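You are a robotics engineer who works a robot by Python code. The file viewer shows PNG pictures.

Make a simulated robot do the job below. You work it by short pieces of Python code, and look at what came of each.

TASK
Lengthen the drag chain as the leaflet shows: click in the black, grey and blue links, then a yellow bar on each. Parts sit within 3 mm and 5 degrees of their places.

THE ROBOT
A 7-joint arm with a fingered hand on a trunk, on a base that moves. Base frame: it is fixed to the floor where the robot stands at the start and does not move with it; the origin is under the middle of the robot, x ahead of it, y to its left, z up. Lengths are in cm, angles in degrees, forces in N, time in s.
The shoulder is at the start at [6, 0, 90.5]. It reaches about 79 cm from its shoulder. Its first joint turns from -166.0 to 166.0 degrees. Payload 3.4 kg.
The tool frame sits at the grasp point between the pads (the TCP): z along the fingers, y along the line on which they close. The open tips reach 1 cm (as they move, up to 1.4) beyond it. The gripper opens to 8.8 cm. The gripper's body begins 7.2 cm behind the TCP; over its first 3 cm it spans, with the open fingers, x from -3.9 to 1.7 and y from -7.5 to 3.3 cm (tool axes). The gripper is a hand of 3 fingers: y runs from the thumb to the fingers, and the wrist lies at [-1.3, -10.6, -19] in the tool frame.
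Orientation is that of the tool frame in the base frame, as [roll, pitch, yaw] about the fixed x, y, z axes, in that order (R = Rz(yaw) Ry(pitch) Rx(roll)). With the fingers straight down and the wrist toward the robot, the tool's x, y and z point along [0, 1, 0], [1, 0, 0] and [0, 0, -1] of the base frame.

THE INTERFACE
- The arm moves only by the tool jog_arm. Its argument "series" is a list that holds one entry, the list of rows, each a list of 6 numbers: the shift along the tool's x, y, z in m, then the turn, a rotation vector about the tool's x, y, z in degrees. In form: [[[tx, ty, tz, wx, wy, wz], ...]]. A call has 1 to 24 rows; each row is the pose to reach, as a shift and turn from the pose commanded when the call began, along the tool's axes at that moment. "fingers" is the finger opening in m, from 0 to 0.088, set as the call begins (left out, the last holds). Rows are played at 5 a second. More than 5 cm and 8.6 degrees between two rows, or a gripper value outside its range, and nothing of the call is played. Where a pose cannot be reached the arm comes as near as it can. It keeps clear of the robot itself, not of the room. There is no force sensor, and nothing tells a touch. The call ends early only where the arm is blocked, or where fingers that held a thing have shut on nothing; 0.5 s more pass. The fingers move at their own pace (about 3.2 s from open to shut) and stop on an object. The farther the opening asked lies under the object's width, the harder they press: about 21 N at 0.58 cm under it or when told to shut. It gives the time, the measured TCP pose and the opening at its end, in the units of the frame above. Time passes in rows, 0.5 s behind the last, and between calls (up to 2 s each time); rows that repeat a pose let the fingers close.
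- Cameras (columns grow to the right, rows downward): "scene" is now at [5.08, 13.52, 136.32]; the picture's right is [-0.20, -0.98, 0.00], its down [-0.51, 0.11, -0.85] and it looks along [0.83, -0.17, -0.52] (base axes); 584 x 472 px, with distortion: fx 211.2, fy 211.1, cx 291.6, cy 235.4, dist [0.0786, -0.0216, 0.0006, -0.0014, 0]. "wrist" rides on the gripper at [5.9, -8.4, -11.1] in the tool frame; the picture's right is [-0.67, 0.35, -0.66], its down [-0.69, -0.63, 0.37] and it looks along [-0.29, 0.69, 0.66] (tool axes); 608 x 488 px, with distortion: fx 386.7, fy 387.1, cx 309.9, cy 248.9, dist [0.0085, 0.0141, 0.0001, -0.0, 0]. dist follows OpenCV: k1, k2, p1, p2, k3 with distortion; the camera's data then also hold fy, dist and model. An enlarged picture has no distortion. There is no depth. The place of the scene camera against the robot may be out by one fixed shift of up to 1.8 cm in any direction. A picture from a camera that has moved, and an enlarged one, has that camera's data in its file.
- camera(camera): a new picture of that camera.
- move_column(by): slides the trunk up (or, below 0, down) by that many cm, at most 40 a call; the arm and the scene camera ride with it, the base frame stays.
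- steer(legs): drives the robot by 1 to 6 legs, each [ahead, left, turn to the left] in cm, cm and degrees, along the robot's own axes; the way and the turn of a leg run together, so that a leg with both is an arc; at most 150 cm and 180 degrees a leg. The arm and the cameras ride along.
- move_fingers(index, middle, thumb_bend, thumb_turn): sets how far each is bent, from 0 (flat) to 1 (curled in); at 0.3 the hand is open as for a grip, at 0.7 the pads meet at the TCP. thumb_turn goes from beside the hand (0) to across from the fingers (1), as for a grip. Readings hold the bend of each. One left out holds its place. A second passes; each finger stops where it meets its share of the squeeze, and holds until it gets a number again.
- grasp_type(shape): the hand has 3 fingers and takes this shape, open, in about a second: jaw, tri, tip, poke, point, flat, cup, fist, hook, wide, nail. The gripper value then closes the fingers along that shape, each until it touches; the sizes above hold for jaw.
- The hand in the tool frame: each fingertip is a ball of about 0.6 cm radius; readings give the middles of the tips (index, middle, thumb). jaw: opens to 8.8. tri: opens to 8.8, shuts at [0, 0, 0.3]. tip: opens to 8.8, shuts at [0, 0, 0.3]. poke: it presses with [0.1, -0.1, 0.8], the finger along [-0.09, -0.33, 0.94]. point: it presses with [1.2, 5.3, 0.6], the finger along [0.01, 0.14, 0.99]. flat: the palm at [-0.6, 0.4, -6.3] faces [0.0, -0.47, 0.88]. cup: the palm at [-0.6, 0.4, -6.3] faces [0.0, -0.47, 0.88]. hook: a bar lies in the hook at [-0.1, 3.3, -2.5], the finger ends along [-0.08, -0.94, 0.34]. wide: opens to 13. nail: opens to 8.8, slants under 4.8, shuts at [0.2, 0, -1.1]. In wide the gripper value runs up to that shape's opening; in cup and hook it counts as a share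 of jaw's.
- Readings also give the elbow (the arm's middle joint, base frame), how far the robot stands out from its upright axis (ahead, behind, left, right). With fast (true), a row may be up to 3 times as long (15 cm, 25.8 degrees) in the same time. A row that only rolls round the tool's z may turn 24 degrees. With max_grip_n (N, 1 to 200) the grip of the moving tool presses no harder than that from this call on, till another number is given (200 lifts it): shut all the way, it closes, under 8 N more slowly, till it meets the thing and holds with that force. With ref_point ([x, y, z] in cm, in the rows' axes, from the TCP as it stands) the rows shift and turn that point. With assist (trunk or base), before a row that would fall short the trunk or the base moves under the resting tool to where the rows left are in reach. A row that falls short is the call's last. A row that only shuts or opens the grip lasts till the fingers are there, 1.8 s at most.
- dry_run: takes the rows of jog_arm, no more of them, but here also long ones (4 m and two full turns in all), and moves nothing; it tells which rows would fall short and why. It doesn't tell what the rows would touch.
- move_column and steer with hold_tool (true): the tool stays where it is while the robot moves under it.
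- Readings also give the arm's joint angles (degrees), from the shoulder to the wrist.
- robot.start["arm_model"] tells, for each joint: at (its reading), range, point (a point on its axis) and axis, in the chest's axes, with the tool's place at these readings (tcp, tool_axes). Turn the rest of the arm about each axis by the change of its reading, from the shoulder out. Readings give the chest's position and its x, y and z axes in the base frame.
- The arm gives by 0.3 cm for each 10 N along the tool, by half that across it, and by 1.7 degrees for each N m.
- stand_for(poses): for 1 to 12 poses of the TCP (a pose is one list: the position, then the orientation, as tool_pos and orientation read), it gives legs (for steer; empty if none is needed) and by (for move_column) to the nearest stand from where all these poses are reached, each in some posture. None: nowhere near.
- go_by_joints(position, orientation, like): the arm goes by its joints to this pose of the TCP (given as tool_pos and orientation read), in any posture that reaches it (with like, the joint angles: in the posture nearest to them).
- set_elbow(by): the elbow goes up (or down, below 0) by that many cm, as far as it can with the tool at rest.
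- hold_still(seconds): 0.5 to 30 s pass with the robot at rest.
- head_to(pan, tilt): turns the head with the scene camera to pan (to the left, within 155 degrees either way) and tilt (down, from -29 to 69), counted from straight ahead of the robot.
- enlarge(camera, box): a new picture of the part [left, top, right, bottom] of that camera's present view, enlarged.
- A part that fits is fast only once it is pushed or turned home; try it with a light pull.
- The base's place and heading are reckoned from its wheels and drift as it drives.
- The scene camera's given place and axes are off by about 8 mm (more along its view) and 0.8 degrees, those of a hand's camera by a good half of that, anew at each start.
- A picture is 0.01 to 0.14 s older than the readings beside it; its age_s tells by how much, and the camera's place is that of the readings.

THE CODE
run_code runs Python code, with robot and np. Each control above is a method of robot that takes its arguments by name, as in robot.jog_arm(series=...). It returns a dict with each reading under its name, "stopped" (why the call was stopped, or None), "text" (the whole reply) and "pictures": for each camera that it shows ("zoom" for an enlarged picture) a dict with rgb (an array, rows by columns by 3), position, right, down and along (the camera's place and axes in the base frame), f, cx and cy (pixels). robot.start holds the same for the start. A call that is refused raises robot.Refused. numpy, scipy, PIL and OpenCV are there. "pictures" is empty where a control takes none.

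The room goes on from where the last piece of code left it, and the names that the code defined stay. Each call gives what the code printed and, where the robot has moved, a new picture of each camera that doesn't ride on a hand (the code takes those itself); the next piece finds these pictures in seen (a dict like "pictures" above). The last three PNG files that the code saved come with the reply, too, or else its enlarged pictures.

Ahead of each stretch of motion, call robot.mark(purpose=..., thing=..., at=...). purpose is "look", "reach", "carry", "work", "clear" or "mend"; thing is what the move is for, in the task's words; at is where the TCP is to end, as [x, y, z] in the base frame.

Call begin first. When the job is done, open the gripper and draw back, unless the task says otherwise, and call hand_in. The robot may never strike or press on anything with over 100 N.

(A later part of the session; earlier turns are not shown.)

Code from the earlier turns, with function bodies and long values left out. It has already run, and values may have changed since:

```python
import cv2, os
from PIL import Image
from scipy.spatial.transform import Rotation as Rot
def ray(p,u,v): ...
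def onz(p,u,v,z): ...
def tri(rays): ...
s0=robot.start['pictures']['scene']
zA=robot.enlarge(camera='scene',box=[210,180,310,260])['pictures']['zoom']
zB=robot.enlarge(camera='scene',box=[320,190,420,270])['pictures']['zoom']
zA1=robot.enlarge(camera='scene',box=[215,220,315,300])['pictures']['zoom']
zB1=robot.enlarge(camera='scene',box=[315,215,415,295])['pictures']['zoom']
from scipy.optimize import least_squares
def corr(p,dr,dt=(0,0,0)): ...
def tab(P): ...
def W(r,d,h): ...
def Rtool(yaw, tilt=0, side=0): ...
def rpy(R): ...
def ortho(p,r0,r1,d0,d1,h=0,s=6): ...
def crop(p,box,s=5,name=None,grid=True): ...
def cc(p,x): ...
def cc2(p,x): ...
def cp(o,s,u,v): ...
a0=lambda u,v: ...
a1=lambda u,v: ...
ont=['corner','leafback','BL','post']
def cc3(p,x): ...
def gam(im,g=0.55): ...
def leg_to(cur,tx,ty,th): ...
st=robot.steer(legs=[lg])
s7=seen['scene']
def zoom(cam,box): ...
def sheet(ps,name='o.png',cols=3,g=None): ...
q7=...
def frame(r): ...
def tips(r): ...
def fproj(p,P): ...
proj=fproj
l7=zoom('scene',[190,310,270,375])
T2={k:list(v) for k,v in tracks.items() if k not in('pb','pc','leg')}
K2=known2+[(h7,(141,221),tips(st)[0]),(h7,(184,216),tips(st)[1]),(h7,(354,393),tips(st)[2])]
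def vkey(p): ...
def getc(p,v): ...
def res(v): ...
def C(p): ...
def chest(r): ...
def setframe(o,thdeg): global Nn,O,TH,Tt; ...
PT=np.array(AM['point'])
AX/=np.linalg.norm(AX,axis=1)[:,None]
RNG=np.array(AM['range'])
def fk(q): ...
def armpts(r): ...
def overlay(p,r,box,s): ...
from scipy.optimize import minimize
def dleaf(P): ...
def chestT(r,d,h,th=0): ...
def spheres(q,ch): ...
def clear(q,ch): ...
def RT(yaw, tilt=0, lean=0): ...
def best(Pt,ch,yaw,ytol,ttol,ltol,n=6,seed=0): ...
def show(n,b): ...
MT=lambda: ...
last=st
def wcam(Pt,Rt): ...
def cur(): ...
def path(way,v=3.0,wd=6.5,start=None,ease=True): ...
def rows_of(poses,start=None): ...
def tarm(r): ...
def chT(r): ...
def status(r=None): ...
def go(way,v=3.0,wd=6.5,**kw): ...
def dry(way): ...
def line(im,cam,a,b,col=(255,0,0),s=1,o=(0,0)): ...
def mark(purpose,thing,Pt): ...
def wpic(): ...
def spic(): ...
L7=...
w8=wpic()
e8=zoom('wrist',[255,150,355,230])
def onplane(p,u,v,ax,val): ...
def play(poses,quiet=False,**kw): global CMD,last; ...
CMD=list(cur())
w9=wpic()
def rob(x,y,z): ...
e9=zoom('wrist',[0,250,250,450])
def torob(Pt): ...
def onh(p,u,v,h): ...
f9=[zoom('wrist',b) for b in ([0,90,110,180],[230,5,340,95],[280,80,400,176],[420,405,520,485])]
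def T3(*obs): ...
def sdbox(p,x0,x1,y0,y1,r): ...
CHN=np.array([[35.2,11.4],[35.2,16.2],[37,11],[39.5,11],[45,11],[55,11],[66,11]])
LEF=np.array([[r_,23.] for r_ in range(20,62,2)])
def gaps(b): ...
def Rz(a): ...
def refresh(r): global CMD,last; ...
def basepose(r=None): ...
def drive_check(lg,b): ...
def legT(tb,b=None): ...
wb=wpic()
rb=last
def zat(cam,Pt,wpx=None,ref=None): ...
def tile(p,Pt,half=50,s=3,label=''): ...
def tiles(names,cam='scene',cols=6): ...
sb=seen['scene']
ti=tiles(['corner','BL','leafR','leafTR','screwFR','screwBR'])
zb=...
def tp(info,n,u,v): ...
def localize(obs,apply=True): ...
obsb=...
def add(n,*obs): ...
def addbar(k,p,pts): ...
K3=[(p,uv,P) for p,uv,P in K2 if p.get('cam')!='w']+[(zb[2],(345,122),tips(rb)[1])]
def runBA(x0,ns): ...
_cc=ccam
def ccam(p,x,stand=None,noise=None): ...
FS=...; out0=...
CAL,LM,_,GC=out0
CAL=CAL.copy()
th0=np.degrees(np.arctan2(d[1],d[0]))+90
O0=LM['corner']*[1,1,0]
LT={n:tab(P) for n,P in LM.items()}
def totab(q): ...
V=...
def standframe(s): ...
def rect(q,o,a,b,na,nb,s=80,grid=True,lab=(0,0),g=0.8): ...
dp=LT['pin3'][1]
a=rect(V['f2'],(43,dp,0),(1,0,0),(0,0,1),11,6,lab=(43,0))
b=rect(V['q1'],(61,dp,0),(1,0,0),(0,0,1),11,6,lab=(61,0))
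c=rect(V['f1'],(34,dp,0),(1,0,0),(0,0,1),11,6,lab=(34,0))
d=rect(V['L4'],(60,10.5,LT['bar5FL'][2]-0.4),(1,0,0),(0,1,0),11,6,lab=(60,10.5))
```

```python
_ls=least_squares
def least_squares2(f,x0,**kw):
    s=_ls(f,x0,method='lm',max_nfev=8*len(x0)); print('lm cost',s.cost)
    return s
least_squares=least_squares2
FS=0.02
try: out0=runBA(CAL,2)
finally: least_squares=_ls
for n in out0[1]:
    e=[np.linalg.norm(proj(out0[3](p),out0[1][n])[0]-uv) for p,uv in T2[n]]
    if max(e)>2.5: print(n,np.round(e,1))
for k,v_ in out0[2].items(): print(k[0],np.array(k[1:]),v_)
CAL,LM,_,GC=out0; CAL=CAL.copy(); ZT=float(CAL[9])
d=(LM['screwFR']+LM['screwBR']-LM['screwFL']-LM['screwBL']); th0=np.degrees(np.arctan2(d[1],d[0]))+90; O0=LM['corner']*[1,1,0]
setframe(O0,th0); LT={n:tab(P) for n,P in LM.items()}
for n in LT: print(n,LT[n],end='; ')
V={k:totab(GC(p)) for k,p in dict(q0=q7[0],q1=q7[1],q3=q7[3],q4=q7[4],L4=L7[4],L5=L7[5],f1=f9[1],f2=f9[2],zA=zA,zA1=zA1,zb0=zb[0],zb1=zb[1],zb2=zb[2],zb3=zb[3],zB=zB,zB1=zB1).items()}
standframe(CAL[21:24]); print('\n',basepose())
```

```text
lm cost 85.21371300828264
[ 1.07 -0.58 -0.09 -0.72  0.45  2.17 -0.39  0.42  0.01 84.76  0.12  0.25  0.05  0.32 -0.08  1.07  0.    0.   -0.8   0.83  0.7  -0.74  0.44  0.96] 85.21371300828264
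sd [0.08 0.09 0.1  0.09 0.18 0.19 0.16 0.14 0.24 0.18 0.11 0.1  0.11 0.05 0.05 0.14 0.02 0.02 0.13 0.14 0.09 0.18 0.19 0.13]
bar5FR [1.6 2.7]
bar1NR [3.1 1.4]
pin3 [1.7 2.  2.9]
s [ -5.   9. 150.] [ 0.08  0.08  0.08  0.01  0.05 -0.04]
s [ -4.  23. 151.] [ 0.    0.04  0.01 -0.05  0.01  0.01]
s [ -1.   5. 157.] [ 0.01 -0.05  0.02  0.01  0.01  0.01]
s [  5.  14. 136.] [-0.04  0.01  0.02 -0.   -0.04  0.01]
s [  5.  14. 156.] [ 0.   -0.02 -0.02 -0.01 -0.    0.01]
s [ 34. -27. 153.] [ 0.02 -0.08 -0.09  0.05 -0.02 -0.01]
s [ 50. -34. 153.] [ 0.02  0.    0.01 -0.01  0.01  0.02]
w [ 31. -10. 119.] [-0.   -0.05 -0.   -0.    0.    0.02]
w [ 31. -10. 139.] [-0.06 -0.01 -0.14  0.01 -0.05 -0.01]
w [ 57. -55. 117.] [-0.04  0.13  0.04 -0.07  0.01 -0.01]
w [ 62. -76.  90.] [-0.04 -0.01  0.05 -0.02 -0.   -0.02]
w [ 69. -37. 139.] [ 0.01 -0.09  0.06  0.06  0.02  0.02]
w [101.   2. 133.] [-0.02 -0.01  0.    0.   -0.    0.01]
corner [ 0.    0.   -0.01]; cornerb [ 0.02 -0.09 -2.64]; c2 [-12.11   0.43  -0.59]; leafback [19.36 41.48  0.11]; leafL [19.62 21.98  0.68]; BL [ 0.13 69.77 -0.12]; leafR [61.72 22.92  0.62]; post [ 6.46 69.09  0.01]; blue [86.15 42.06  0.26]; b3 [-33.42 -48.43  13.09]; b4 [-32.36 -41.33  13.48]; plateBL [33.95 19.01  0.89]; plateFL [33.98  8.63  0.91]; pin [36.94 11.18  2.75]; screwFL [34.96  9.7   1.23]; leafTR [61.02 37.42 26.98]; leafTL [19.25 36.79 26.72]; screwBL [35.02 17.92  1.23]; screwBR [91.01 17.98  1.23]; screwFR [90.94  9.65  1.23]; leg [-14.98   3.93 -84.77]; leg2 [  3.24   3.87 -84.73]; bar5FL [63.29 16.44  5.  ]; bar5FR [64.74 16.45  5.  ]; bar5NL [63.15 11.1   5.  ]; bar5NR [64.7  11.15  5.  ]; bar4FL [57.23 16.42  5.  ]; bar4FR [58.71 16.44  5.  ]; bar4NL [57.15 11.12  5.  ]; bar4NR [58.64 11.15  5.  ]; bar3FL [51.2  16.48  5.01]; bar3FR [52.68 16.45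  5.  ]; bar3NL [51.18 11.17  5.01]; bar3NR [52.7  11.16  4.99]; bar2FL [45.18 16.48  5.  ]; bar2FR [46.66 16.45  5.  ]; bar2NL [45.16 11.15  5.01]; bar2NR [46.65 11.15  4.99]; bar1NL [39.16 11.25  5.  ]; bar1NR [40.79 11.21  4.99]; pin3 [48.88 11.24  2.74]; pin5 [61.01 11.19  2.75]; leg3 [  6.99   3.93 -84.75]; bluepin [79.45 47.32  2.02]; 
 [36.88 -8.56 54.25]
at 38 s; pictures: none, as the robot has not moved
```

```python
from scipy.spatial import ConvexHull
from scipy.ndimage import map_coordinates, gaussian_filter
def prism(poly,w0,w1):
    n=len(poly); Vv=np.array([[u,w,h] for w in (w0,w1) for u,h in poly],float)
    E=[(i,(i+1)%n) for i in range(n)]+[(n+i,n+(i+1)%n) for i in range(n)]+[(i,n+i) for i in range(n)]
    return Vv,E,np.unique(ConvexHull(Vv).equations.round(7),axis=0)
DIM=dict(wi0=1.99,wi1=2.3,wo0=2.37,wo1=2.68,H=3.6,nose=1.62,ch=1.0,uo=2.6,ui=3.4,sl=0.53,hook=7.62,cb0=1.85,cb1=4.15,cbh=0.4,pw=2.66)
def linkmodel(blue=False,D=None):
    D=D or DIM; H=D['H']; n=D['nose']; c=D['ch']; s=D['sl']; M=[]
    for g in (1,-1):
        wi=(g*D['wi0'],g*D['wi1']); wo=(g*D['wo0'],g*D['wo1'])
        M.append(prism([(-n,c),(-n+c,0),(D['ui'],0),(D['ui'],H),(-n+c,H),(-n,H-c)],*wi))
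        M.append(prism([(0.5*np.cos(a),H/2+0.5*np.sin(a)) for a in np.arange(12)*np.pi/6],g*D['wi1'],g*D['pw'])[:1]+([(12+i,12+(i+1)%12) for i in range(12)],)+prism([(0.5*np.cos(a),H/2+0.5*np.sin(a)) for a in np.arange(12)*np.pi/6],g*D['wi1'],g*D['pw'])[2:])
        M.append(prism([(1.82,H),(2.16,H),(2.04,H+.4),(1.92,H+.4)],*wi)); M.append(prism([(3.84,H),(4.18,H),(4.08,H+.4),(3.96,H+.4)],*wo))
        if blue: M.append(prism([(D['uo'],0),(D.get('bl',8.6),0),(D.get('bl',8.6),0.6),(D.get('bt',4.6),H),(D['uo'],H)],*wo))
        else:
            M.append(prism([(D['uo'],0),(6-s,0),(6-s,H-.75),(6-s-.3,H),(D['uo'],H)],*wo))
            M.append(prism([(6-s,0),(6+s,0),(6+s,H/2-s),(6-s,H/2-s)],*wo))
            k=D['hook']; M.append(prism([(6+s,0),(k-.45,0),(k,1),(k,H-1),(k-.45,H),(6+s+.3,H),(6+s,H-.75)],*wo))
    M.append(prism([(D['cb0'],0),(D['cb1'],0),(D['cb1'],D['cbh']),(D['cb0'],D['cbh'])],-D['wi0'],D['wi0']))
    return M
def barmodel(L=2.68,Wd=0.8,T=0.5,leg=1.0):
    # origin: middle of the underside of the plate; x along the chain, y along the bar
    return [prism([(-Wd,0),(Wd,0),(Wd,T),(-Wd,T)],-L,L)]+[prism([(-0.35,-leg),(0.35,-leg),(0.6,0),(-0.6,0)],g*1.62,g*1.92) for g in (1,-1)]
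def xf(M,P,R): return [(Vv@R.T+P,E,np.c_[H[:,:3]@R.T,H[:,3]-(H[:,:3]@R.T)@P]) for Vv,E,H in M]
def samples(M,step=0.15):
    X=[];Dd=[]
    for Vv,E,H in M:
        for i,j in E:
            L=np.linalg.norm(Vv[j]-Vv[i]); k=max(1,int(L/step)); t=(np.arange(k)+.5)/k
            X.append(Vv[i]+t[:,None]*(Vv[j]-Vv[i])); Dd.append(np.tile((Vv[j]-Vv[i])/L,(k,1)))
    return np.vstack(X),np.vstack(Dd)
def visible(X,c,M,eps=0.015):
    d=c-X; vis=np.ones(len(X),bool)
    for Vv,E,H in M:
        a=X@H[:,:3].T+H[:,3]+eps; b=d@H[:,:3].T; b=np.where(np.abs(b)<1e-9,1e-9,b); t=-a/b
        t0=np.max(np.where(b<0,t,0),1); t1=np.min(np.where(b>0,t,1),1); vis&=~(t1>np.maximum(t0,0))
    return vis
def TC(p): return totab(C(p))
def prep(q):
    if '_g' not in q: q['_g']=gaussian_filter(255*(q['rgb']/255.)**0.7,(0.9,0.9,0))
    return q['_g']
def matches(q,M,P,R,occ,rng,X,Dd):
    Xw=X@R.T+P; ok=visible(Xw,q['position'],xf(M,P,R)+occ); uv=proj(q,Xw); Hh,Ww=q['rgb'].shape[:2]
    ok&=(uv[:,0]>4)&(uv[:,0]<Ww-5)&(uv[:,1]>4)&(uv[:,1]<Hh-5)
    if q.get('mask') is not None: ok[ok]&=~q['mask'][uv[ok,1].astype(int),uv[ok,0].astype(int)]
    idx=np.where(ok)[0]; uv=uv[idx]
    if len(idx)==0: return idx,uv,uv,np.zeros(0)
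    t=proj(q,Xw[idx]+0.01*Dd[idx]@R.T)-uv; t/=np.linalg.norm(t,axis=1)[:,None]; n=t[:,::-1]*[1,-1]
    pxcm=q['f']/((P-q['position'])@q['along']); k=max(2.0,rng*pxcm); s=np.arange(-k-1,k+1.01,0.5); G=prep(q)
    pts=uv[:,None]+s[None,:,None]*n[:,None]; I=np.stack([map_coordinates(G[...,c],[pts[...,1],pts[...,0]],order=1,mode='nearest') for c in range(3)],-1)
    g=np.linalg.norm(I[:,2:]-I[:,:-2],axis=-1); s=s[1:-1]; pk=np.zeros_like(g); pk[:,1:-1]=g[:,1:-1]*((g[:,1:-1]>=g[:,2:])&(g[:,1:-1]>=g[:,:-2]))
    j=np.argmax(np.sqrt(pk)*np.exp(-0.5*(s/k)**2),1); j=np.clip(j,1,len(s)-2); r=np.arange(len(j)); a,b,c=g[r,j-1],g[r,j],g[r,j+1]
    off=s[j]+0.5*np.clip(0.5*(a-c)/(a-2*b+c-1e-9),-.5,.5); wgt=np.clip((pk[r,j]-2)/10,0,1)
    return idx,uv+off[:,None]*n,n,wgt
def fit(M,P,R,views,dof=(0,1,5),occ=[],rngs=(0.3,0.2,0.12,0.08,0.06),prior=None,verbose=True):
    P=np.array(P,float); X,Dd=samples(M); cen=X.mean(0)*[1,0,1]; dof=list(dof)
    for rg in rngs:
        ms=[matches(q,M,P,R,occ,rg,X,Dd) for q in views]
        def app(x):
            z=np.zeros(6); z[dof]=x; Q=Rot.from_rotvec(np.radians(z[3:])).as_matrix(); c=P+R@cen; return c+z[:3]-Q@R@cen,Q@R
        def res(x):
            P2,R2=app(x); return np.concatenate([((proj(q,X[i]@R2.T+P2)-uv)*n).sum(1)*w/max(1,q['f']/((P-q['position'])@q['along'])/35) for q,(i,uv,n,w) in zip(views,ms)]+[x*0.3])
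        s=_ls(res,np.zeros(len(dof)),loss='cauchy',f_scale=max(0.8,rg*10)); P,R=app(s.x)
    if verbose: print('fit P',P,'rpy',rpy(R),'n',[int(m[3].sum()) for m in ms],'rms %.2f'%np.sqrt(np.mean(s.fun**2)))
    return P,R
def draw(q,Ms,cols=((255,0,0),(0,255,0),(0,200,255)),s=1,g=0.75,occ=[],step=0.12):
    im=gam(cv2.resize(np.ascontiguousarray(q['rgb']),None,fx=s,fy=s,interpolation=cv2.INTER_CUBIC),g).copy(); al=sum(Ms,[])+occ
    for k,M in enumerate(Ms):
        X,_=samples(M,step); uv=(proj(q,X[visible(X,q['position'],al)])+.5)*s-.5
        for u in uv:
            if abs(u).max()<5000: cv2.circle(im,tuple((u*16).astype(int)),11,cols[k%len(cols)],-1,cv2.LINE_AA,4)
    return im
LK=linkmodel(); LB=linkmodel(True); BAR=barmodel()
def hit(q,u,v,h): o,d=ray(q,u,v); return o+d*(h-o[2])/d[2]
print(hit(V['zb0'],80,67,3.6),hit(V['zb0'],222,383,3.6))
a,b=hit(V['zb0'],80,67,3.6),hit(V['zb0'],222,383,3.6); yaw=np.degrees(np.arctan2(*(b-a)[1::-1])-np.arctan2(0.38,7.6))
Pb=a-Rz(yaw)@[-0.62,2.15,3.6]; print(Pb,yaw)
Pb,Rb=fit(LK,Pb,Rz(yaw),[V['zb0']],rngs=(0.15,0.1,0.06))
CH=lambda n=5,nb=5,P=np.array([37.0,13.8,0.9]): sum([xf(LK,P+[6*i,0,0],np.eye(3)) for i in range(n)]+[xf(BAR,P+[6*i+3,0,3.6],np.eye(3)) for i in range(nb)],[])
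sheet([draw(V[k],[xf(LK,Pb,Rb)]) for k in ('zb0','zA','zA1')]+[draw(V[k],[CH()]) for k in ('L4','f2','q1')],'a.png')
```

```text
[38.99 65.6   3.6 ] [39.86 57.81  3.6 ]
[36.88 64.85  0.  ] -86.4297079565486
fit P [36.88 64.71  0.  ] rpy [  0.     0.   -86.35] n [332] rms 0.64
at 38 s; pictures: a.png
```

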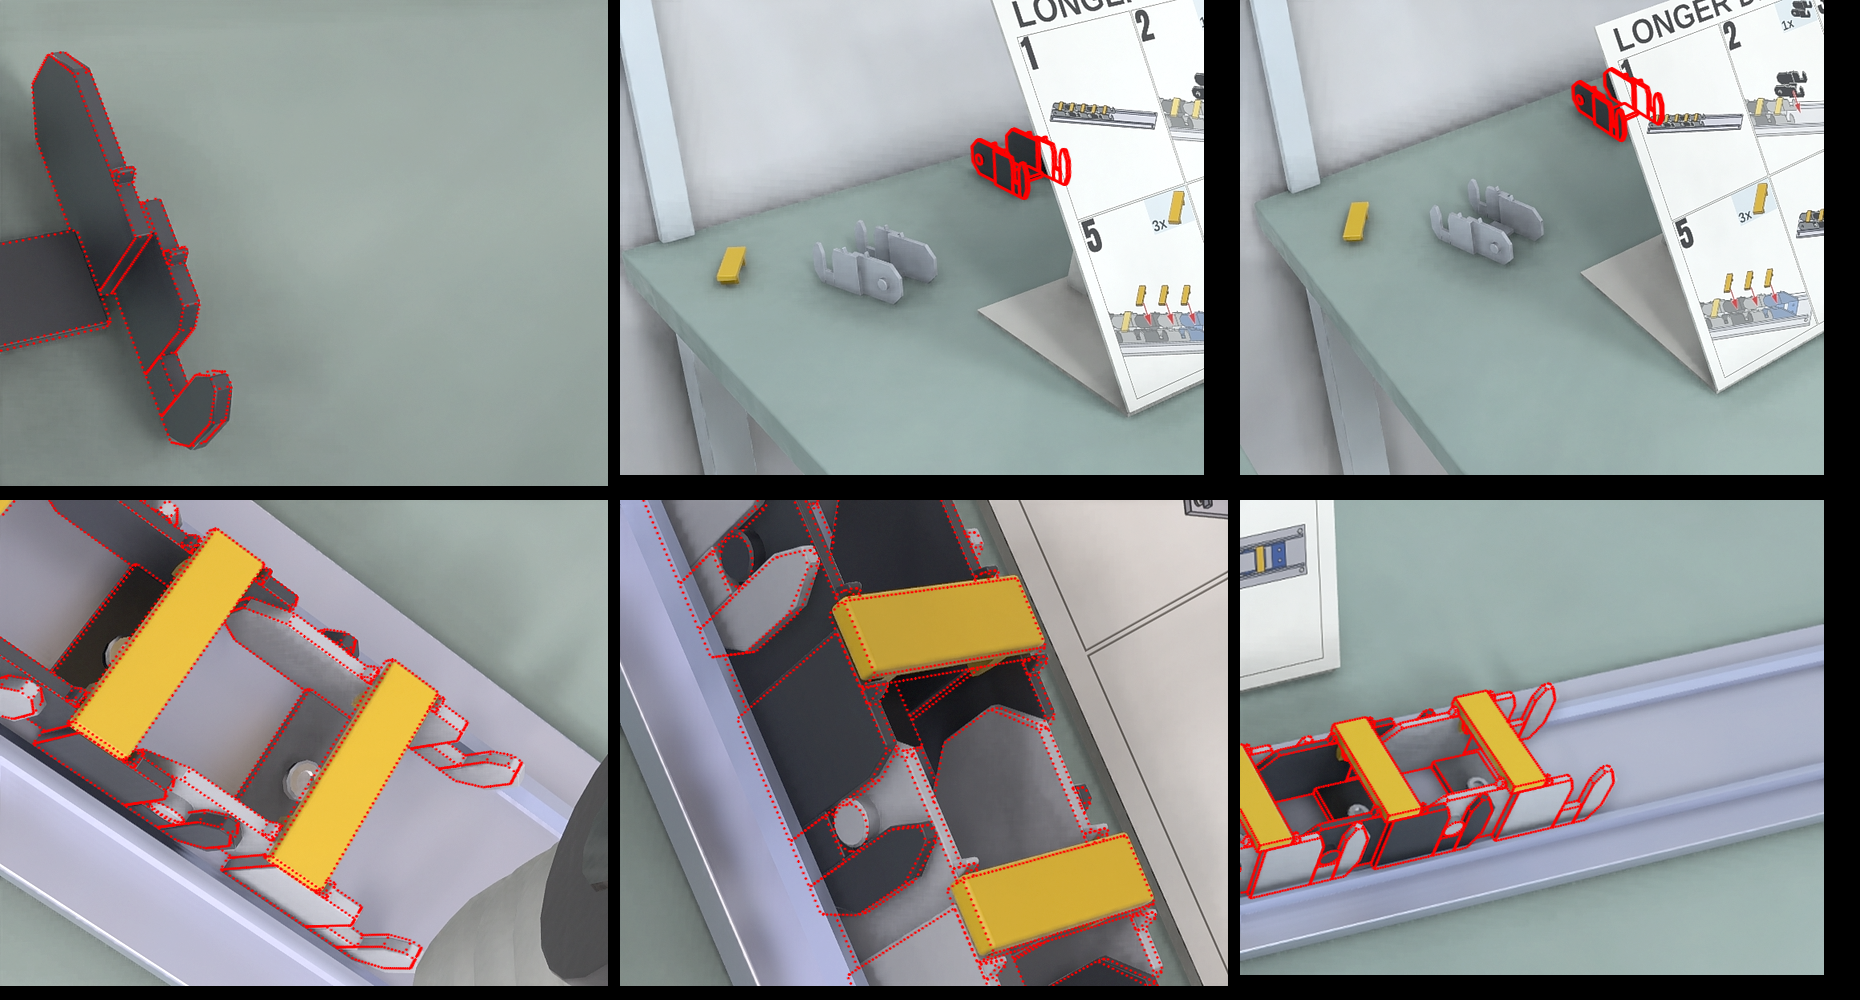

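```python
Pg_,Rg_=fit(LK,[16.3,47.9,0],Rz(111),[V['zA'],V['zA1'],V['q4']],rngs=(0.5,0.3,0.2,0.15))
Pbl,Rbl=fit(LB,np.array([79.45,47.32,0])+Rz(-33)@[0,2.66,0],Rz(-33),[V['zb2'],V['q3']],rngs=(0.6,0.4,0.3,0.2,0.15))
def bar0(q,a,b):
    a,b=hit(q,*a,1.5),hit(q,*b,1.5); d=b-a; return (a+b)/2-[0,0,0.5],Rz(np.degrees(np.arctan2(d[1],d[0]))-90)
B1=fit(BAR,*bar0(V['q4'],(151,326),(193,278)),[V['q4'],V['zA'],V['zA1']],dof=(0,1,2,5),rngs=(0.4,0.3,0.2,0.15))
B2=fit(BAR,*bar0(V['q3'],(180,233),(237,210)),[V['q3'],V['zb2']],dof=(0,1,2,5),rngs=(0.4,0.3,0.2,0.15))
B3=fit(BAR,*bar0(V['zb1'],(403,311),(224,173)),[V['zb1']],rngs=(0.2,0.1,0.06))
sheet([draw(V['zA'],[xf(LK,Pg_,Rg_),xf(BAR,*B1)],step=.3),draw(V['q4'],[xf(LK,Pg_,Rg_),xf(BAR,*B1)],step=.3),draw(V['zb1'],[xf(BAR,*B3)]),draw(V['zb2'],[xf(LB,Pbl,Rbl),xf(BAR,*B2)],step=.2),draw(V['q3'],[xf(LB,Pbl,Rbl),xf(BAR,*B2)],step=.3)],'a.png')
LP0=LT['leafL'].copy(); LU=LT['leafTR']-LT['leafTL']; LU[2]=0; LV=LT['leafTL']-LP0+[0,0,0.15]
LEG=np.array([[3.2,3.85],[7.1,3.85],[7.1,7.8],[6.6,15],[6.6,25],[-14.9,3.9],[-18.8,3.9]]); CHN[:,1]+=0.1
def gaps(b):
    r,d,th=b; A=Rot.from_euler('z',90+th,degrees=True).as_matrix()[:2,:2]; f=lambda P:(P-[r,d])@A
    col=np.array([[-11.5,-8],[-12.8,-13.2],[-14.5,-14.2],[-24.5,-14.2],[-11.5,8],[-14.5,14.2]])@A.T+[r,d]
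    return np.array([sdbox(f(LEG),-24.7,25,-23.7,23.7,6).min(),sdbox(f(CHN),-13,17.2,-9.7,19.2,1.2).min(),sdbox(f(LEF),-13,17.2,-9.7,19.2,1.2).min(),-col[:,1].max()])
for th in (46,48,50,52):
    s=minimize(lambda x:-x[1],[35,-8],method='SLSQP',constraints=[dict(type='ineq',fun=lambda x:gaps([x[0],x[1],th])-0.9)])
    print(th,s.x,'shoulder',s.x+6.05*np.array([-np.sin(np.radians(th)),np.cos(np.radians(th))]),gaps([*s.x,th]))
print('prop',hit(V['zb3'],203,206,0.3),hit(V['zb3'],405,54,0.3))
```

```text
fit P [16.44 48.06  0.  ] rpy [  0.     0.   109.17] n [558, 639, 684] rms 0.63
fit P [81.38 49.39  0.  ] rpy [  0.     0.   -38.26] n [564, 375] rms 1.05
fit P [ 6.22 59.51  0.87] rpy [  0.     0.   -31.59] n [157, 157, 151] rms 0.82
fit P [85.55 58.99  1.04] rpy [  0.     0.   -71.74] n [165, 139] rms 0.80
fit P [56.89 50.21  1.  ] rpy [ 0.    0.   36.46] n [138] rms 0.96
46 [35.75 -3.77] shoulder [31.4   0.44] [0.9  0.9  8.34 3.16]
48 [35.64 -3.16] shoulder [31.14  0.89] [0.9  0.9  7.95 1.92]
50 [35.34 -2.78] shoulder [30.71  1.1 ] [0.9  1.15 7.8  0.9 ]
52 [35.   -3.42] shoulder [30.23  0.3 ] [1.46 2.18 8.68 0.9 ]
prop [52.92 40.85  0.3 ] [61.38 42.07  0.3 ]
at 38 s; pictures: a.png
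```

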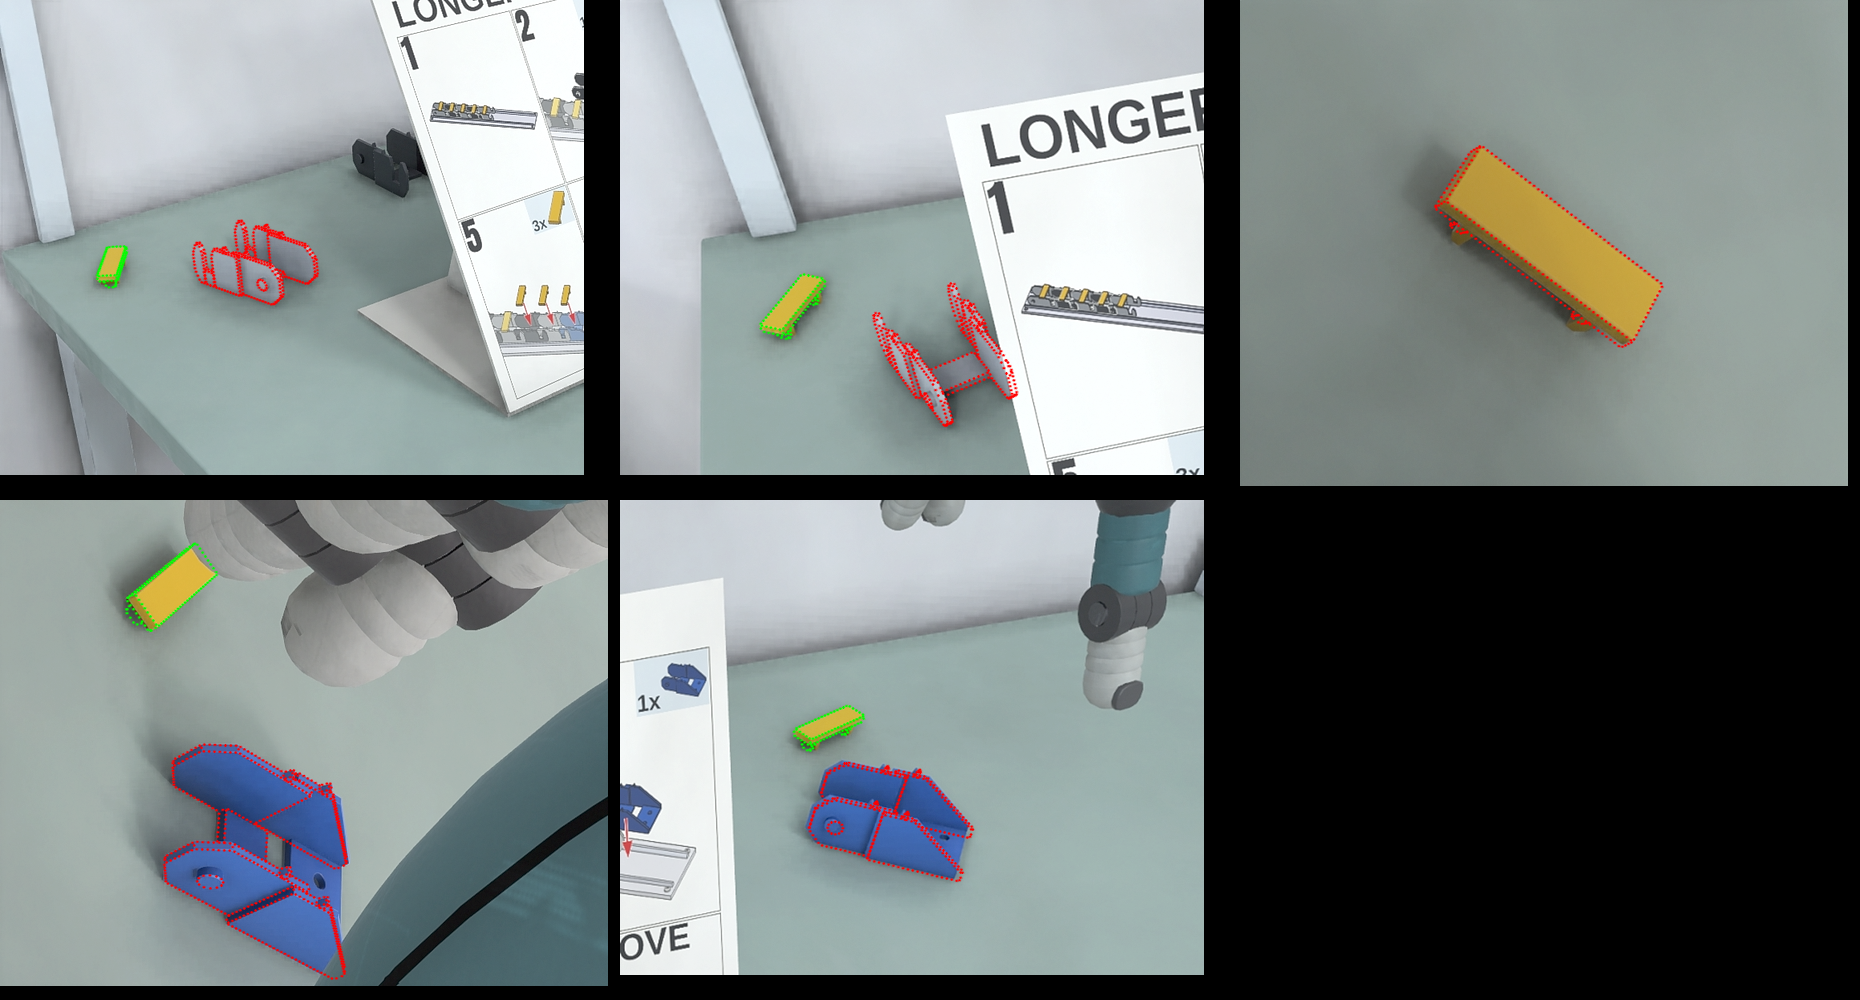

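```python
BS=np.array([35.5,-3.15,49.])
lg=legT(BS); g=drive_check(lg,basepose()); print(lg,g)
assert g.min()>0.8
mark('reach','black link',[39.7,51,38])
refresh(robot.steer(legs=[lg])); print(last['stopped'],basepose(),gaps(basepose())); status()
ti=tiles(['corner','BL','leafR','leafTR','screwFR','screwBR'])
```

```text
[4.439739942426255, -3.3825860607531504, -5.248584340832423] [1.03 1.16 8.09 1.59]
None [35.61 -3.09 48.65] [0.99 0.98 7.97 1.63]
t 39.1 stop None TCP [39.33 50.97 37.91] err [0. 0. 0.] rot err [0. 0. 0.] gap 8.77
  q [65.0, 22.5, 27.7, 64.6, -50.0, 80.8, 71.8] elbow [33.29 13.6  49.83] wrist [29.21 43.98 55.96] leaf clear 17.69 chest [35.81 -3.13 26.9 ] trunk [-58.9, 0.1]
at 39 s; pictures: scene, t.png
```

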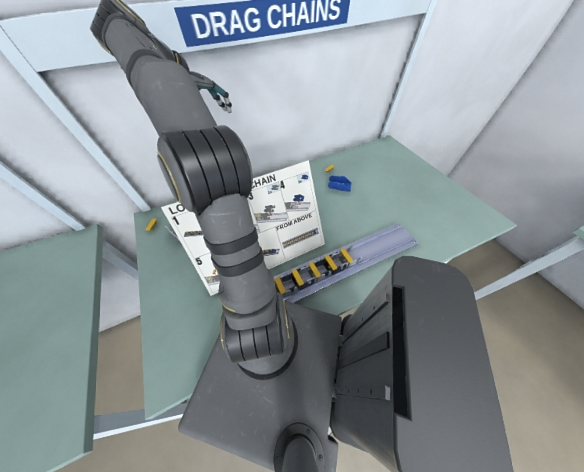

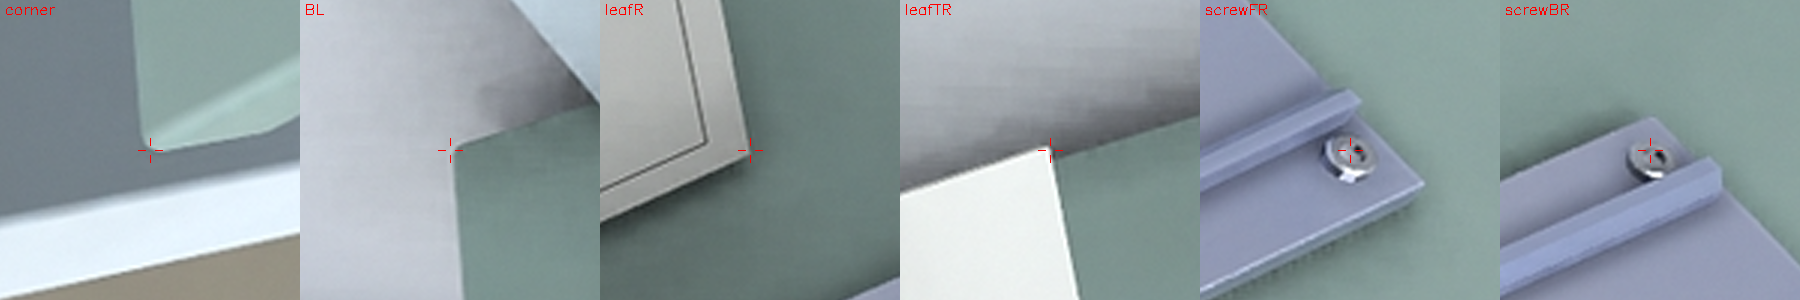

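```python
def swivel(J):
    a=J[5]-J[1]; a/=np.linalg.norm(a); up=np.array([0,0,1.])-a*a[2]; up/=np.linalg.norm(up); left=np.cross(up,a); e=J[3]-J[1]
    return np.degrees(np.arctan2(e@left,e@up))
def ik(Pt,Rt,ch,sw,q0):
    def res(q):
        S,P,R,J=spheres(q,ch); return np.r_[P-Pt,20*Rot.from_matrix(Rt.T@R).as_rotvec(),0.1*(swivel(J)-sw)]
    s=_ls(res,np.clip(q0,RNG[:,0]+.1,RNG[:,1]-.1),bounds=(RNG[:,0],RNG[:,1]),max_nfev=40); return s.x,np.abs(s.fun[:6]).max()
def lclear(q,ch): c=clear(q,ch); return c[:len(c)//2].min()
chN=chT(last); qN=np.array(last['joint angles']); print(swivel(tarm(last)),tarm(last)[7]-cur()[0])
G=Pb+Rb@[3.9,0,0]; yw=-86.35
for tilt,hc in ((0,2.7),(-5,2.5),(-10,2.3)):
    for lean in (10,14,18,22):
        R=RT(yw,tilt,lean); Pt=G+[0,0,hc]-0.7*R[:,2]; o=[]
        for sw in (0,-15):
            q,e=ik(Pt,R,chN,sw,qN); o.append((round(lclear(q,chN),2),round(e,2)))
        print(tilt,lean,np.array(o).ravel(),q.round(0))
```

```text
-12.395279379486047 [ 0.   -0.    0.09]
0 10 [0.44 0.   0.26 0.  ] [ 51.  70.  16.  48. -59.  66. 119.]
0 14 [0.78 0.   0.59 0.  ] [ 52.  66.  16.  56. -63.  61. 126.]
0 18 [0.74 0.   0.56 0.  ] [ 53.  64.  17.  62. -67.  57. 134.]
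0 22 [0.44 0.   0.28 0.  ] [ 54.  62.  17.  68. -72.  54. 141.]
-5 10 [0.98 0.   0.76 0.  ] [ 53.  69.  16.  49. -54.  63. 116.]
-5 14 [1.23 0.   1.05 0.  ] [ 55.  65.  17.  57. -58.  58. 123.]
-5 18 [1.13 0.   0.94 0.  ] [ 56.  62.  17.  64. -63.  53. 130.]
-5 22 [0.78 0.   0.6  0.  ] [ 57.  60.  17.  69. -68.  49. 138.]
-10 10 [1.3  0.   1.09 0.  ] [ 55.  68.  16.  50. -49.  60. 111.]
-10 14 [1.54 0.   1.31 0.  ] [ 57.  64.  17.  58. -53.  54. 118.]
-10 18 [1.41 0.   1.17 0.  ] [ 58.  61.  17.  65. -58.  49. 125.]
-10 22 [1.01 0.   0.78 0.  ] [ 59.  59.  17.  71. -64.  44. 133.]
at 39 s; pictures: none, as the robot has not moved
```

```python
def overlay2(p,r):
    im=gam(p['rgb'],0.7).copy(); q=C(p); Pp=armpts(r); uv=proj(q,Pp)
    for a,b in zip(uv[4:-1],uv[5:]): cv2.line(im,tuple(a.astype(int)),tuple(b.astype(int)),(255,0,0),1)
    dirn=(Pp[4]-Pp[5]);dirn/=np.linalg.norm(dirn)
    for t in np.arange(0,25,2):
        X=Pp[5]+t*dirn; n=np.cross(dirn,X-q['position']);n/=np.linalg.norm(n)
        for k in (-4,-3,3,4):
            u=proj(q,X+k*n)[0]; cv2.circle(im,tuple(u.astype(int)),2 if t%10==0 else 1,(0,255,0) if abs(k)!=4 else (255,0,0),-1)
    return im
pa=zoom('scene',[50,0,250,162])
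def up(p,box,s):
    q=dict(p); q['rgb']=crop(p,box,s); q['f']=p['f']*s; q['fy']=p['fy']*s; q['cx']=(p['cx']-box[0]+.5)*s-.5; q['cy']=(p['cy']-box[1]+.5)*s-.5; q.pop('_g',None); return q
sheet([overlay2(pa,last),overlay2(up(s0,(380,130,584,380),2),robot.start),overlay2(up(s7,(380,0,584,250),2),st)],'a.png')
print(np.cross(PT[5]-PT[4],AX[4]), (PT[5]-PT[4])@np.cross(AX[4],AX[5]), AX[4]@AX[5])
```

```text
[-0. -0.  0.] -0.0013111754321285566 -5.250199537442397e-05
at 39 s; pictures: a.png
```

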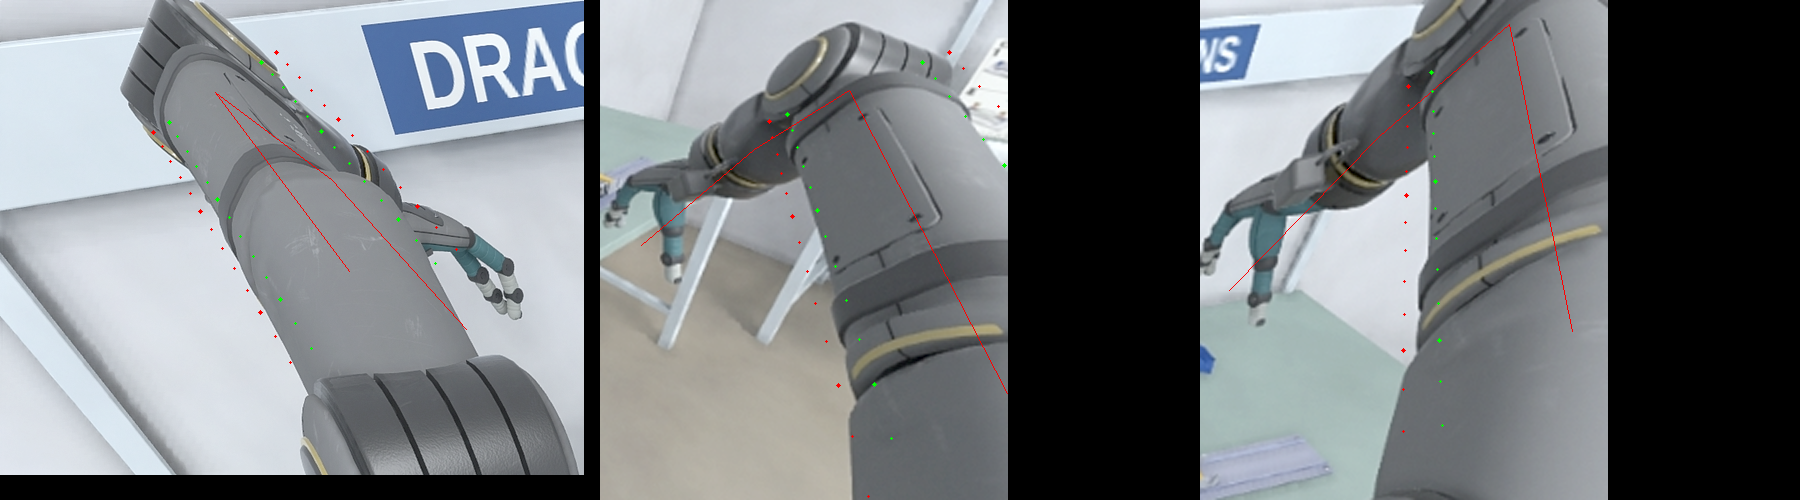

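```python
def simpath(poses,sw=None,ch=None,q=None):
    ch=ch or chT(last); q=np.array(last['joint angles']) if q is None else q; sw=swivel(tarm(last)) if sw is None else sw; out=[]
    for P,R in poses:
        q,e=ik(P,R,ch,sw,q); out.append((lclear(q,ch),e))
    out=np.array(out); print('min leaf clearance %.2f, max ik err %.2f'%(out[:,0].min(),out[:,1].max()),'end q',q.round(0)); return q
RG=RT(yw,-8,14.5); PG=G+[0,0,2.45]-0.7*RG[:,2]
way=[(np.array([38,56.5,27.]),RT(-74,-2,8)),(PG+[0,0,7],RG)]
ps=path(way,v=3,wd=6); simpath(ps)
mark('reach','black link',PG)
play(ps,fingers=0.076); print(swivel(tarm(last)),last['fingertips'])
wc=wpic(); q=TC(wc)
sheet([draw(q,[xf(LK,Pb,Rb)])],'a.png')
```

```text
min leaf clearance 5.58, max ik err 0.00 end q [ 55.  56.  15.  59. -49.  59. 114.]
t 42.6 stop None TCP [37.16 60.76 10.23] err [-0.09  0.11  0.11] rot err [-0.11  0.09  0.22] gap 7.46
  q [57.0, 56.4, 18.7, 58.8, -51.9, 61.0, 114.9] elbow [33.5  24.3  38.62] wrist [29.7  53.97 29.57] leaf clear 5.56 chest [35.81 -3.13 26.89] trunk [-58.9, 0.1]
-15.512600261442893 [[0.5, 4.41, 0.23], [-0.88, 4.39, 0.24], [-0.03, -4.43, 0.19]]
at 43 s; pictures: scene, a.png
```

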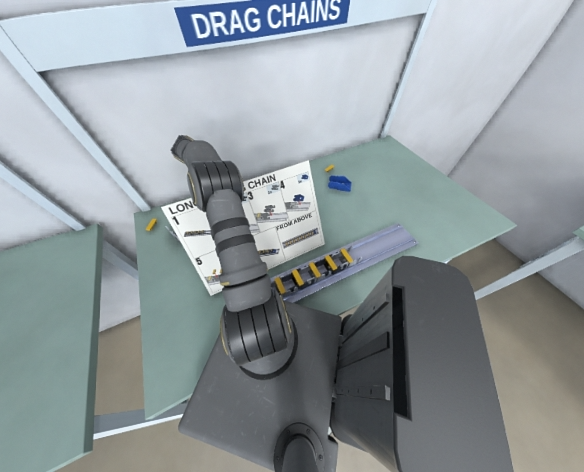

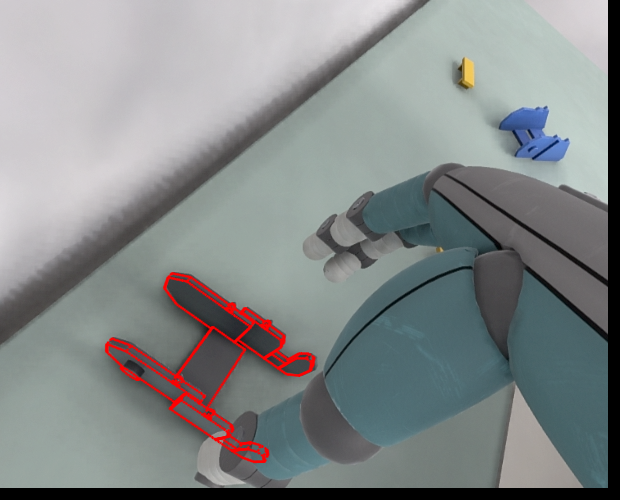

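```python
def wzoom(Ms,ref,pad=15,cam='wrist'):
    X=np.vstack([Vv for M in Ms for Vv,E,H in M]); uv=proj(TC(ref),X); Hh,Ww=ref['rgb'].shape[:2]
    l,t=np.maximum(uv.min(0)-pad,0); r_,b=np.minimum(uv.max(0)+pad,[Ww,Hh]); wd=min(Ww,max(r_-l,(b-t)*Ww/Hh,Ww/7)); hd=wd*Hh/Ww
    l=np.clip((l+r_-wd)/2,0,Ww-wd); t=np.clip((t+b-hd)/2,0,Hh-hd); return zoom(cam,[l,t,l+wd,t+hd])
def handmask(q,r=None,rad=1.0):
    r=r or last; P,R=frame(r); P=tab(P); R=MT().T@R; m=np.zeros(q['rgb'].shape[:2],np.uint8); ft=np.array(r['fingertips'])
    chains=[[(ft[0],0.8),(ft[0]+[0,0.3,-2.2],1.0),(np.array([0.8,4.6,-4.5]),1.2),(np.array([0.8,3.5,-7]),1.5)],[(ft[1],0.8),(ft[1]+[0,0.3,-2.2],1.0),(np.array([-1.2,4.8,-4.5]),1.2),(np.array([-1.2,3.5,-7]),1.5)],
            [(ft[2],0.85),(ft[2]+[0,0,-1.9],1.15),(np.array([0,-4.3,-5]),1.2),(np.array([0,-3.3,-8.5]),1.6)],[(np.array([-0.3,3,-7.5]),2.2),(np.array([-1,-4,-10.5]),3),(np.array([-1.3,-10.6,-19]),3.5)]]
    for c in chains:
        for (a,ra),(b,rb_) in zip(c[:-1],c[1:]):
            for t in np.linspace(0,1,8):
                X=P+R@(a+(b-a)*t); z=(X-q['position'])@q['along']
                if z>3.5:
                    u=proj(q,X)[0]
                    if abs(u).max()<2e4: cv2.circle(m,tuple(u.astype(int)),int(rad*(ra+(rb_-ra)*t)*q['f']/z),1,-1)
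    q['mask']=m>0; return q
zc_=wzoom([xf(LK,Pb,Rb)],wc); q=handmask(TC(zc_))
Pb2,Rb2=fit(LK,Pb,Rb,[q],dof=range(6),rngs=(0.2,0.12,0.08,0.05,0.04))
Pb3,Rb3=fit(LK,Pb,Rb,[q],dof=(0,1,5),rngs=(0.2,0.12,0.08,0.05,0.04))
im=draw(q,[xf(LK,Pb2,Rb2)],s=2); Image.fromarray(im).save('a.png')
e=zoom('scene',[140,150,260,247]); qq=TC(e); print('leafTL',proj(qq,LT['leafTL']),proj(qq,LT['leafTL']+LU*0.55)); Image.fromarray(overlay2(e,last)).save('b.png')
```

```text
fit P [36.92 64.66  0.23] rpy [  0.01  -0.07 -86.72] n [555] rms 0.69
fit P [37.   64.65  0.  ] rpy [  0.     0.   -86.67] n [509] rms 0.80
leafTL [[100.92 282.08]] [[524.68 145.88]]
at 43 s; pictures: a.png, b.png
```

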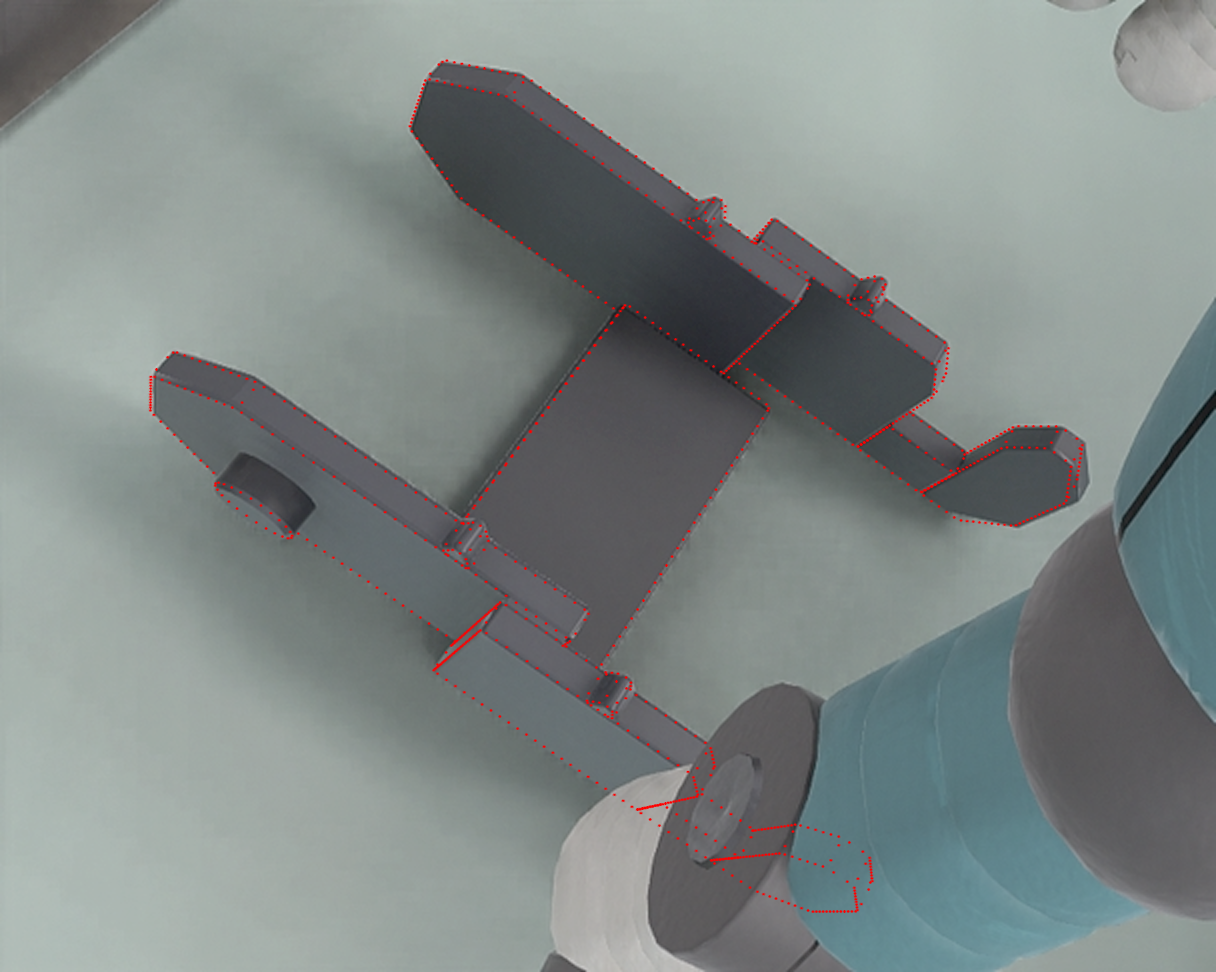

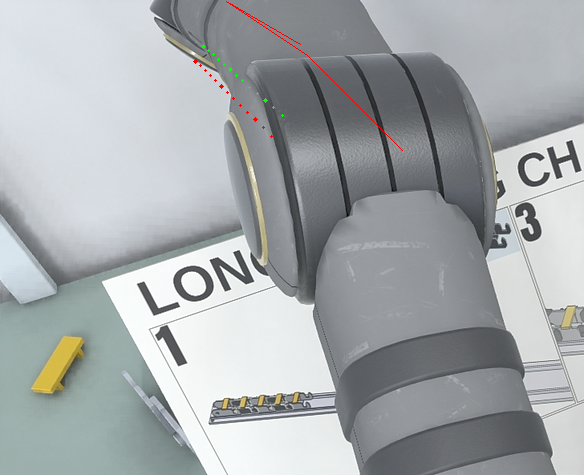

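```python
Pb=np.array([36.96,64.65,0]); yw=-86.7; Rb=Rz(yw)
RG=RT(yw,-8,14.5); PG=Pb+Rb@[3.9,0,2.6]-0.25*RG[:,2]
ps=path([(PG,RG)],v=1.0); simpath(ps[-2:])
play(ps)
wd_=wpic(); q=TC(wd_)
P_,R_=cur(); print('tips in link frame',[Rb.T@(P_+R_@np.array(t)-Pb) for t in last['fingertips']])
e2_=zoom('scene',[140,150,260,247])
sheet([draw(q,[xf(LK,Pb,Rb)],step=.3),e2_],'a.png')
```

```text
min leaf clearance 1.06, max ik err 0.00 end q [ 56.  65.  17.  58. -56.  55. 121.]
t 44.9 stop None TCP [37.3  60.56  2.98] err [ 0.07 -0.14  0.14] rot err [-0.21  0.09 -0.03] gap 7.46
  q [56.2, 64.3, 16.9, 58.4, -55.6, 55.1, 120.8] elbow [33.46 25.71 35.3 ] wrist [29.85 53.92 22.34] leaf clear 1.20 chest [35.82 -3.12 26.94] trunk [-58.9, 0.1]
tips in link frame [array([3.41, 4.43, 2.29]), array([4.75, 4.41, 1.94]), array([ 4.24, -4.31,  3.4 ])]
at 45 s; pictures: scene, a.png
```

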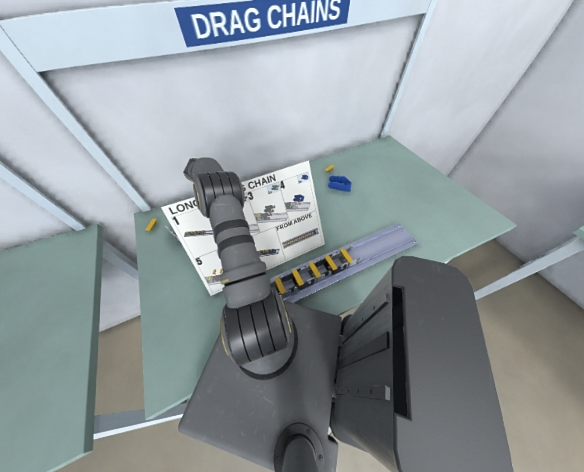

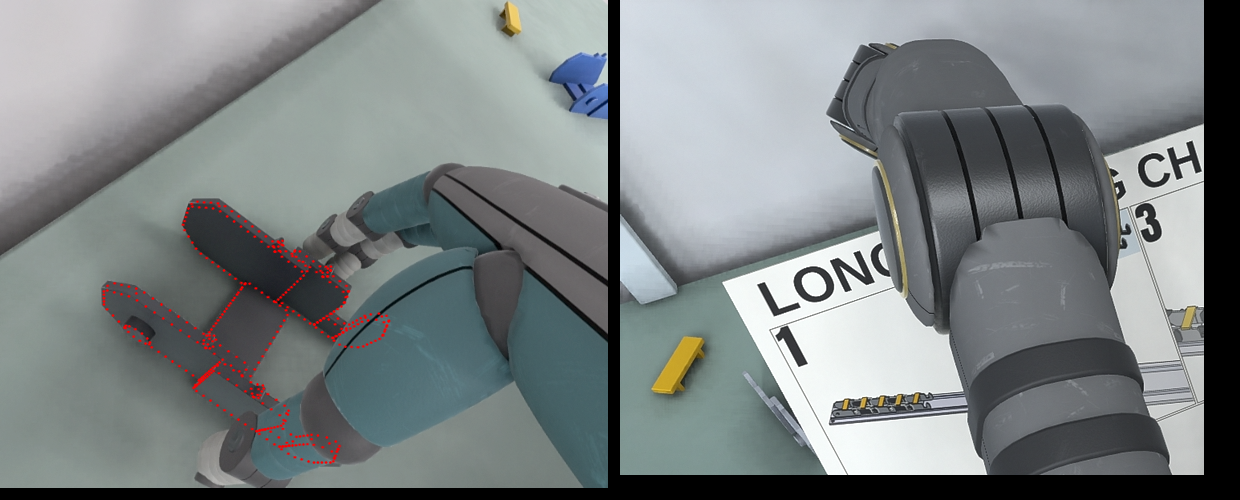

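```python
q=handmask(TC(wzoom([xf(LK,Pb,Rb)],wd_)))
Pb2,Rb2=fit(LK,Pb,Rb,[q],dof=range(6),rngs=(0.25,0.15,0.08,0.05,0.04))
Pn=CMD[0]+[0,0.1,-0.25]
r=play([(Pn,RG)]*5,fingers=0.0,max_grip_n=15); print(r['text'])
we=wpic(); q=handmask(TC(wzoom([xf(LK,Pb,Rb)],we)))
Pb2,Rb2=fit(LK,Pb2,Rb2,[q],dof=range(6),rngs=(0.25,0.15,0.08,0.05,0.04))
P_,R_=cur(); print('tips in link frame',[Rb2.T@(P_+R_@np.array(t)-Pb2) for t in last['fingertips']])
sheet([we,draw(q,[xf(LK,Pb2,Rb2)],step=.3)],'a.png')
```

```text
fit P [36.88 64.67  0.28] rpy [  0.02  -0.11 -86.55] n [454] rms 0.61
t 46.4 stop None TCP [37.18 60.68  2.87] err [-0.05 -0.12  0.28] rot err [-0.11  0.09  0.07] gap 4.97
  q [56.1, 64.7, 16.8, 58.0, -55.6, 55.1, 120.8] elbow [33.42 25.76 35.13] wrist [29.85 53.97 22.16] leaf clear 1.08 chest [35.81 -3.13 26.94] trunk [-58.9, 0.1]
time: 46.4
tool_pos: [120.75, -2.72, 87.63]
orientation: [-171.9, -14.4, 28.2]
finger_gap: 4.97
shape: jaw
bend: [0.46, 0.46, 0.49, 1.0]
fingertips: [[0.54, 3.22, 0.38], [-0.97, 3.31, 0.31], [-0.06, -2.96, 0.23]]
joint angles: [56.1, 64.7, 16.8, 58.0, -55.6, 55.1, 120.8]
elbow: [87.09, -13.86, 119.6]
joints allow a turn about the tool's z of: [20.0, -50.0]
trunk travel left (down, up): [-58.9, 0.1]
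robot x, y, heading: [62.22, -28.1, 73.5]
stands out: [50.1, 26.5, 27.8, 53.2]
chest position: [62.28, -28.3, 111.7]
chest axes: [[0.2802, 0.9599, 0.0003], [-0.9599, 0.2802, 0.0003], [0.0002, -0.0003, 1.0]]
head pan, tilt: [-74.9, 56.0]
fit P [37.01 64.78  0.18] rpy [ -0.95  -0.23 -85.62] n [388] rms 0.65
tips in link frame [array([3.44, 2.96, 2.06]), array([4.91, 3.04, 1.74]), array([ 4.16, -3.16,  2.8 ])]
at 46 s; pictures: scene, a.png
```

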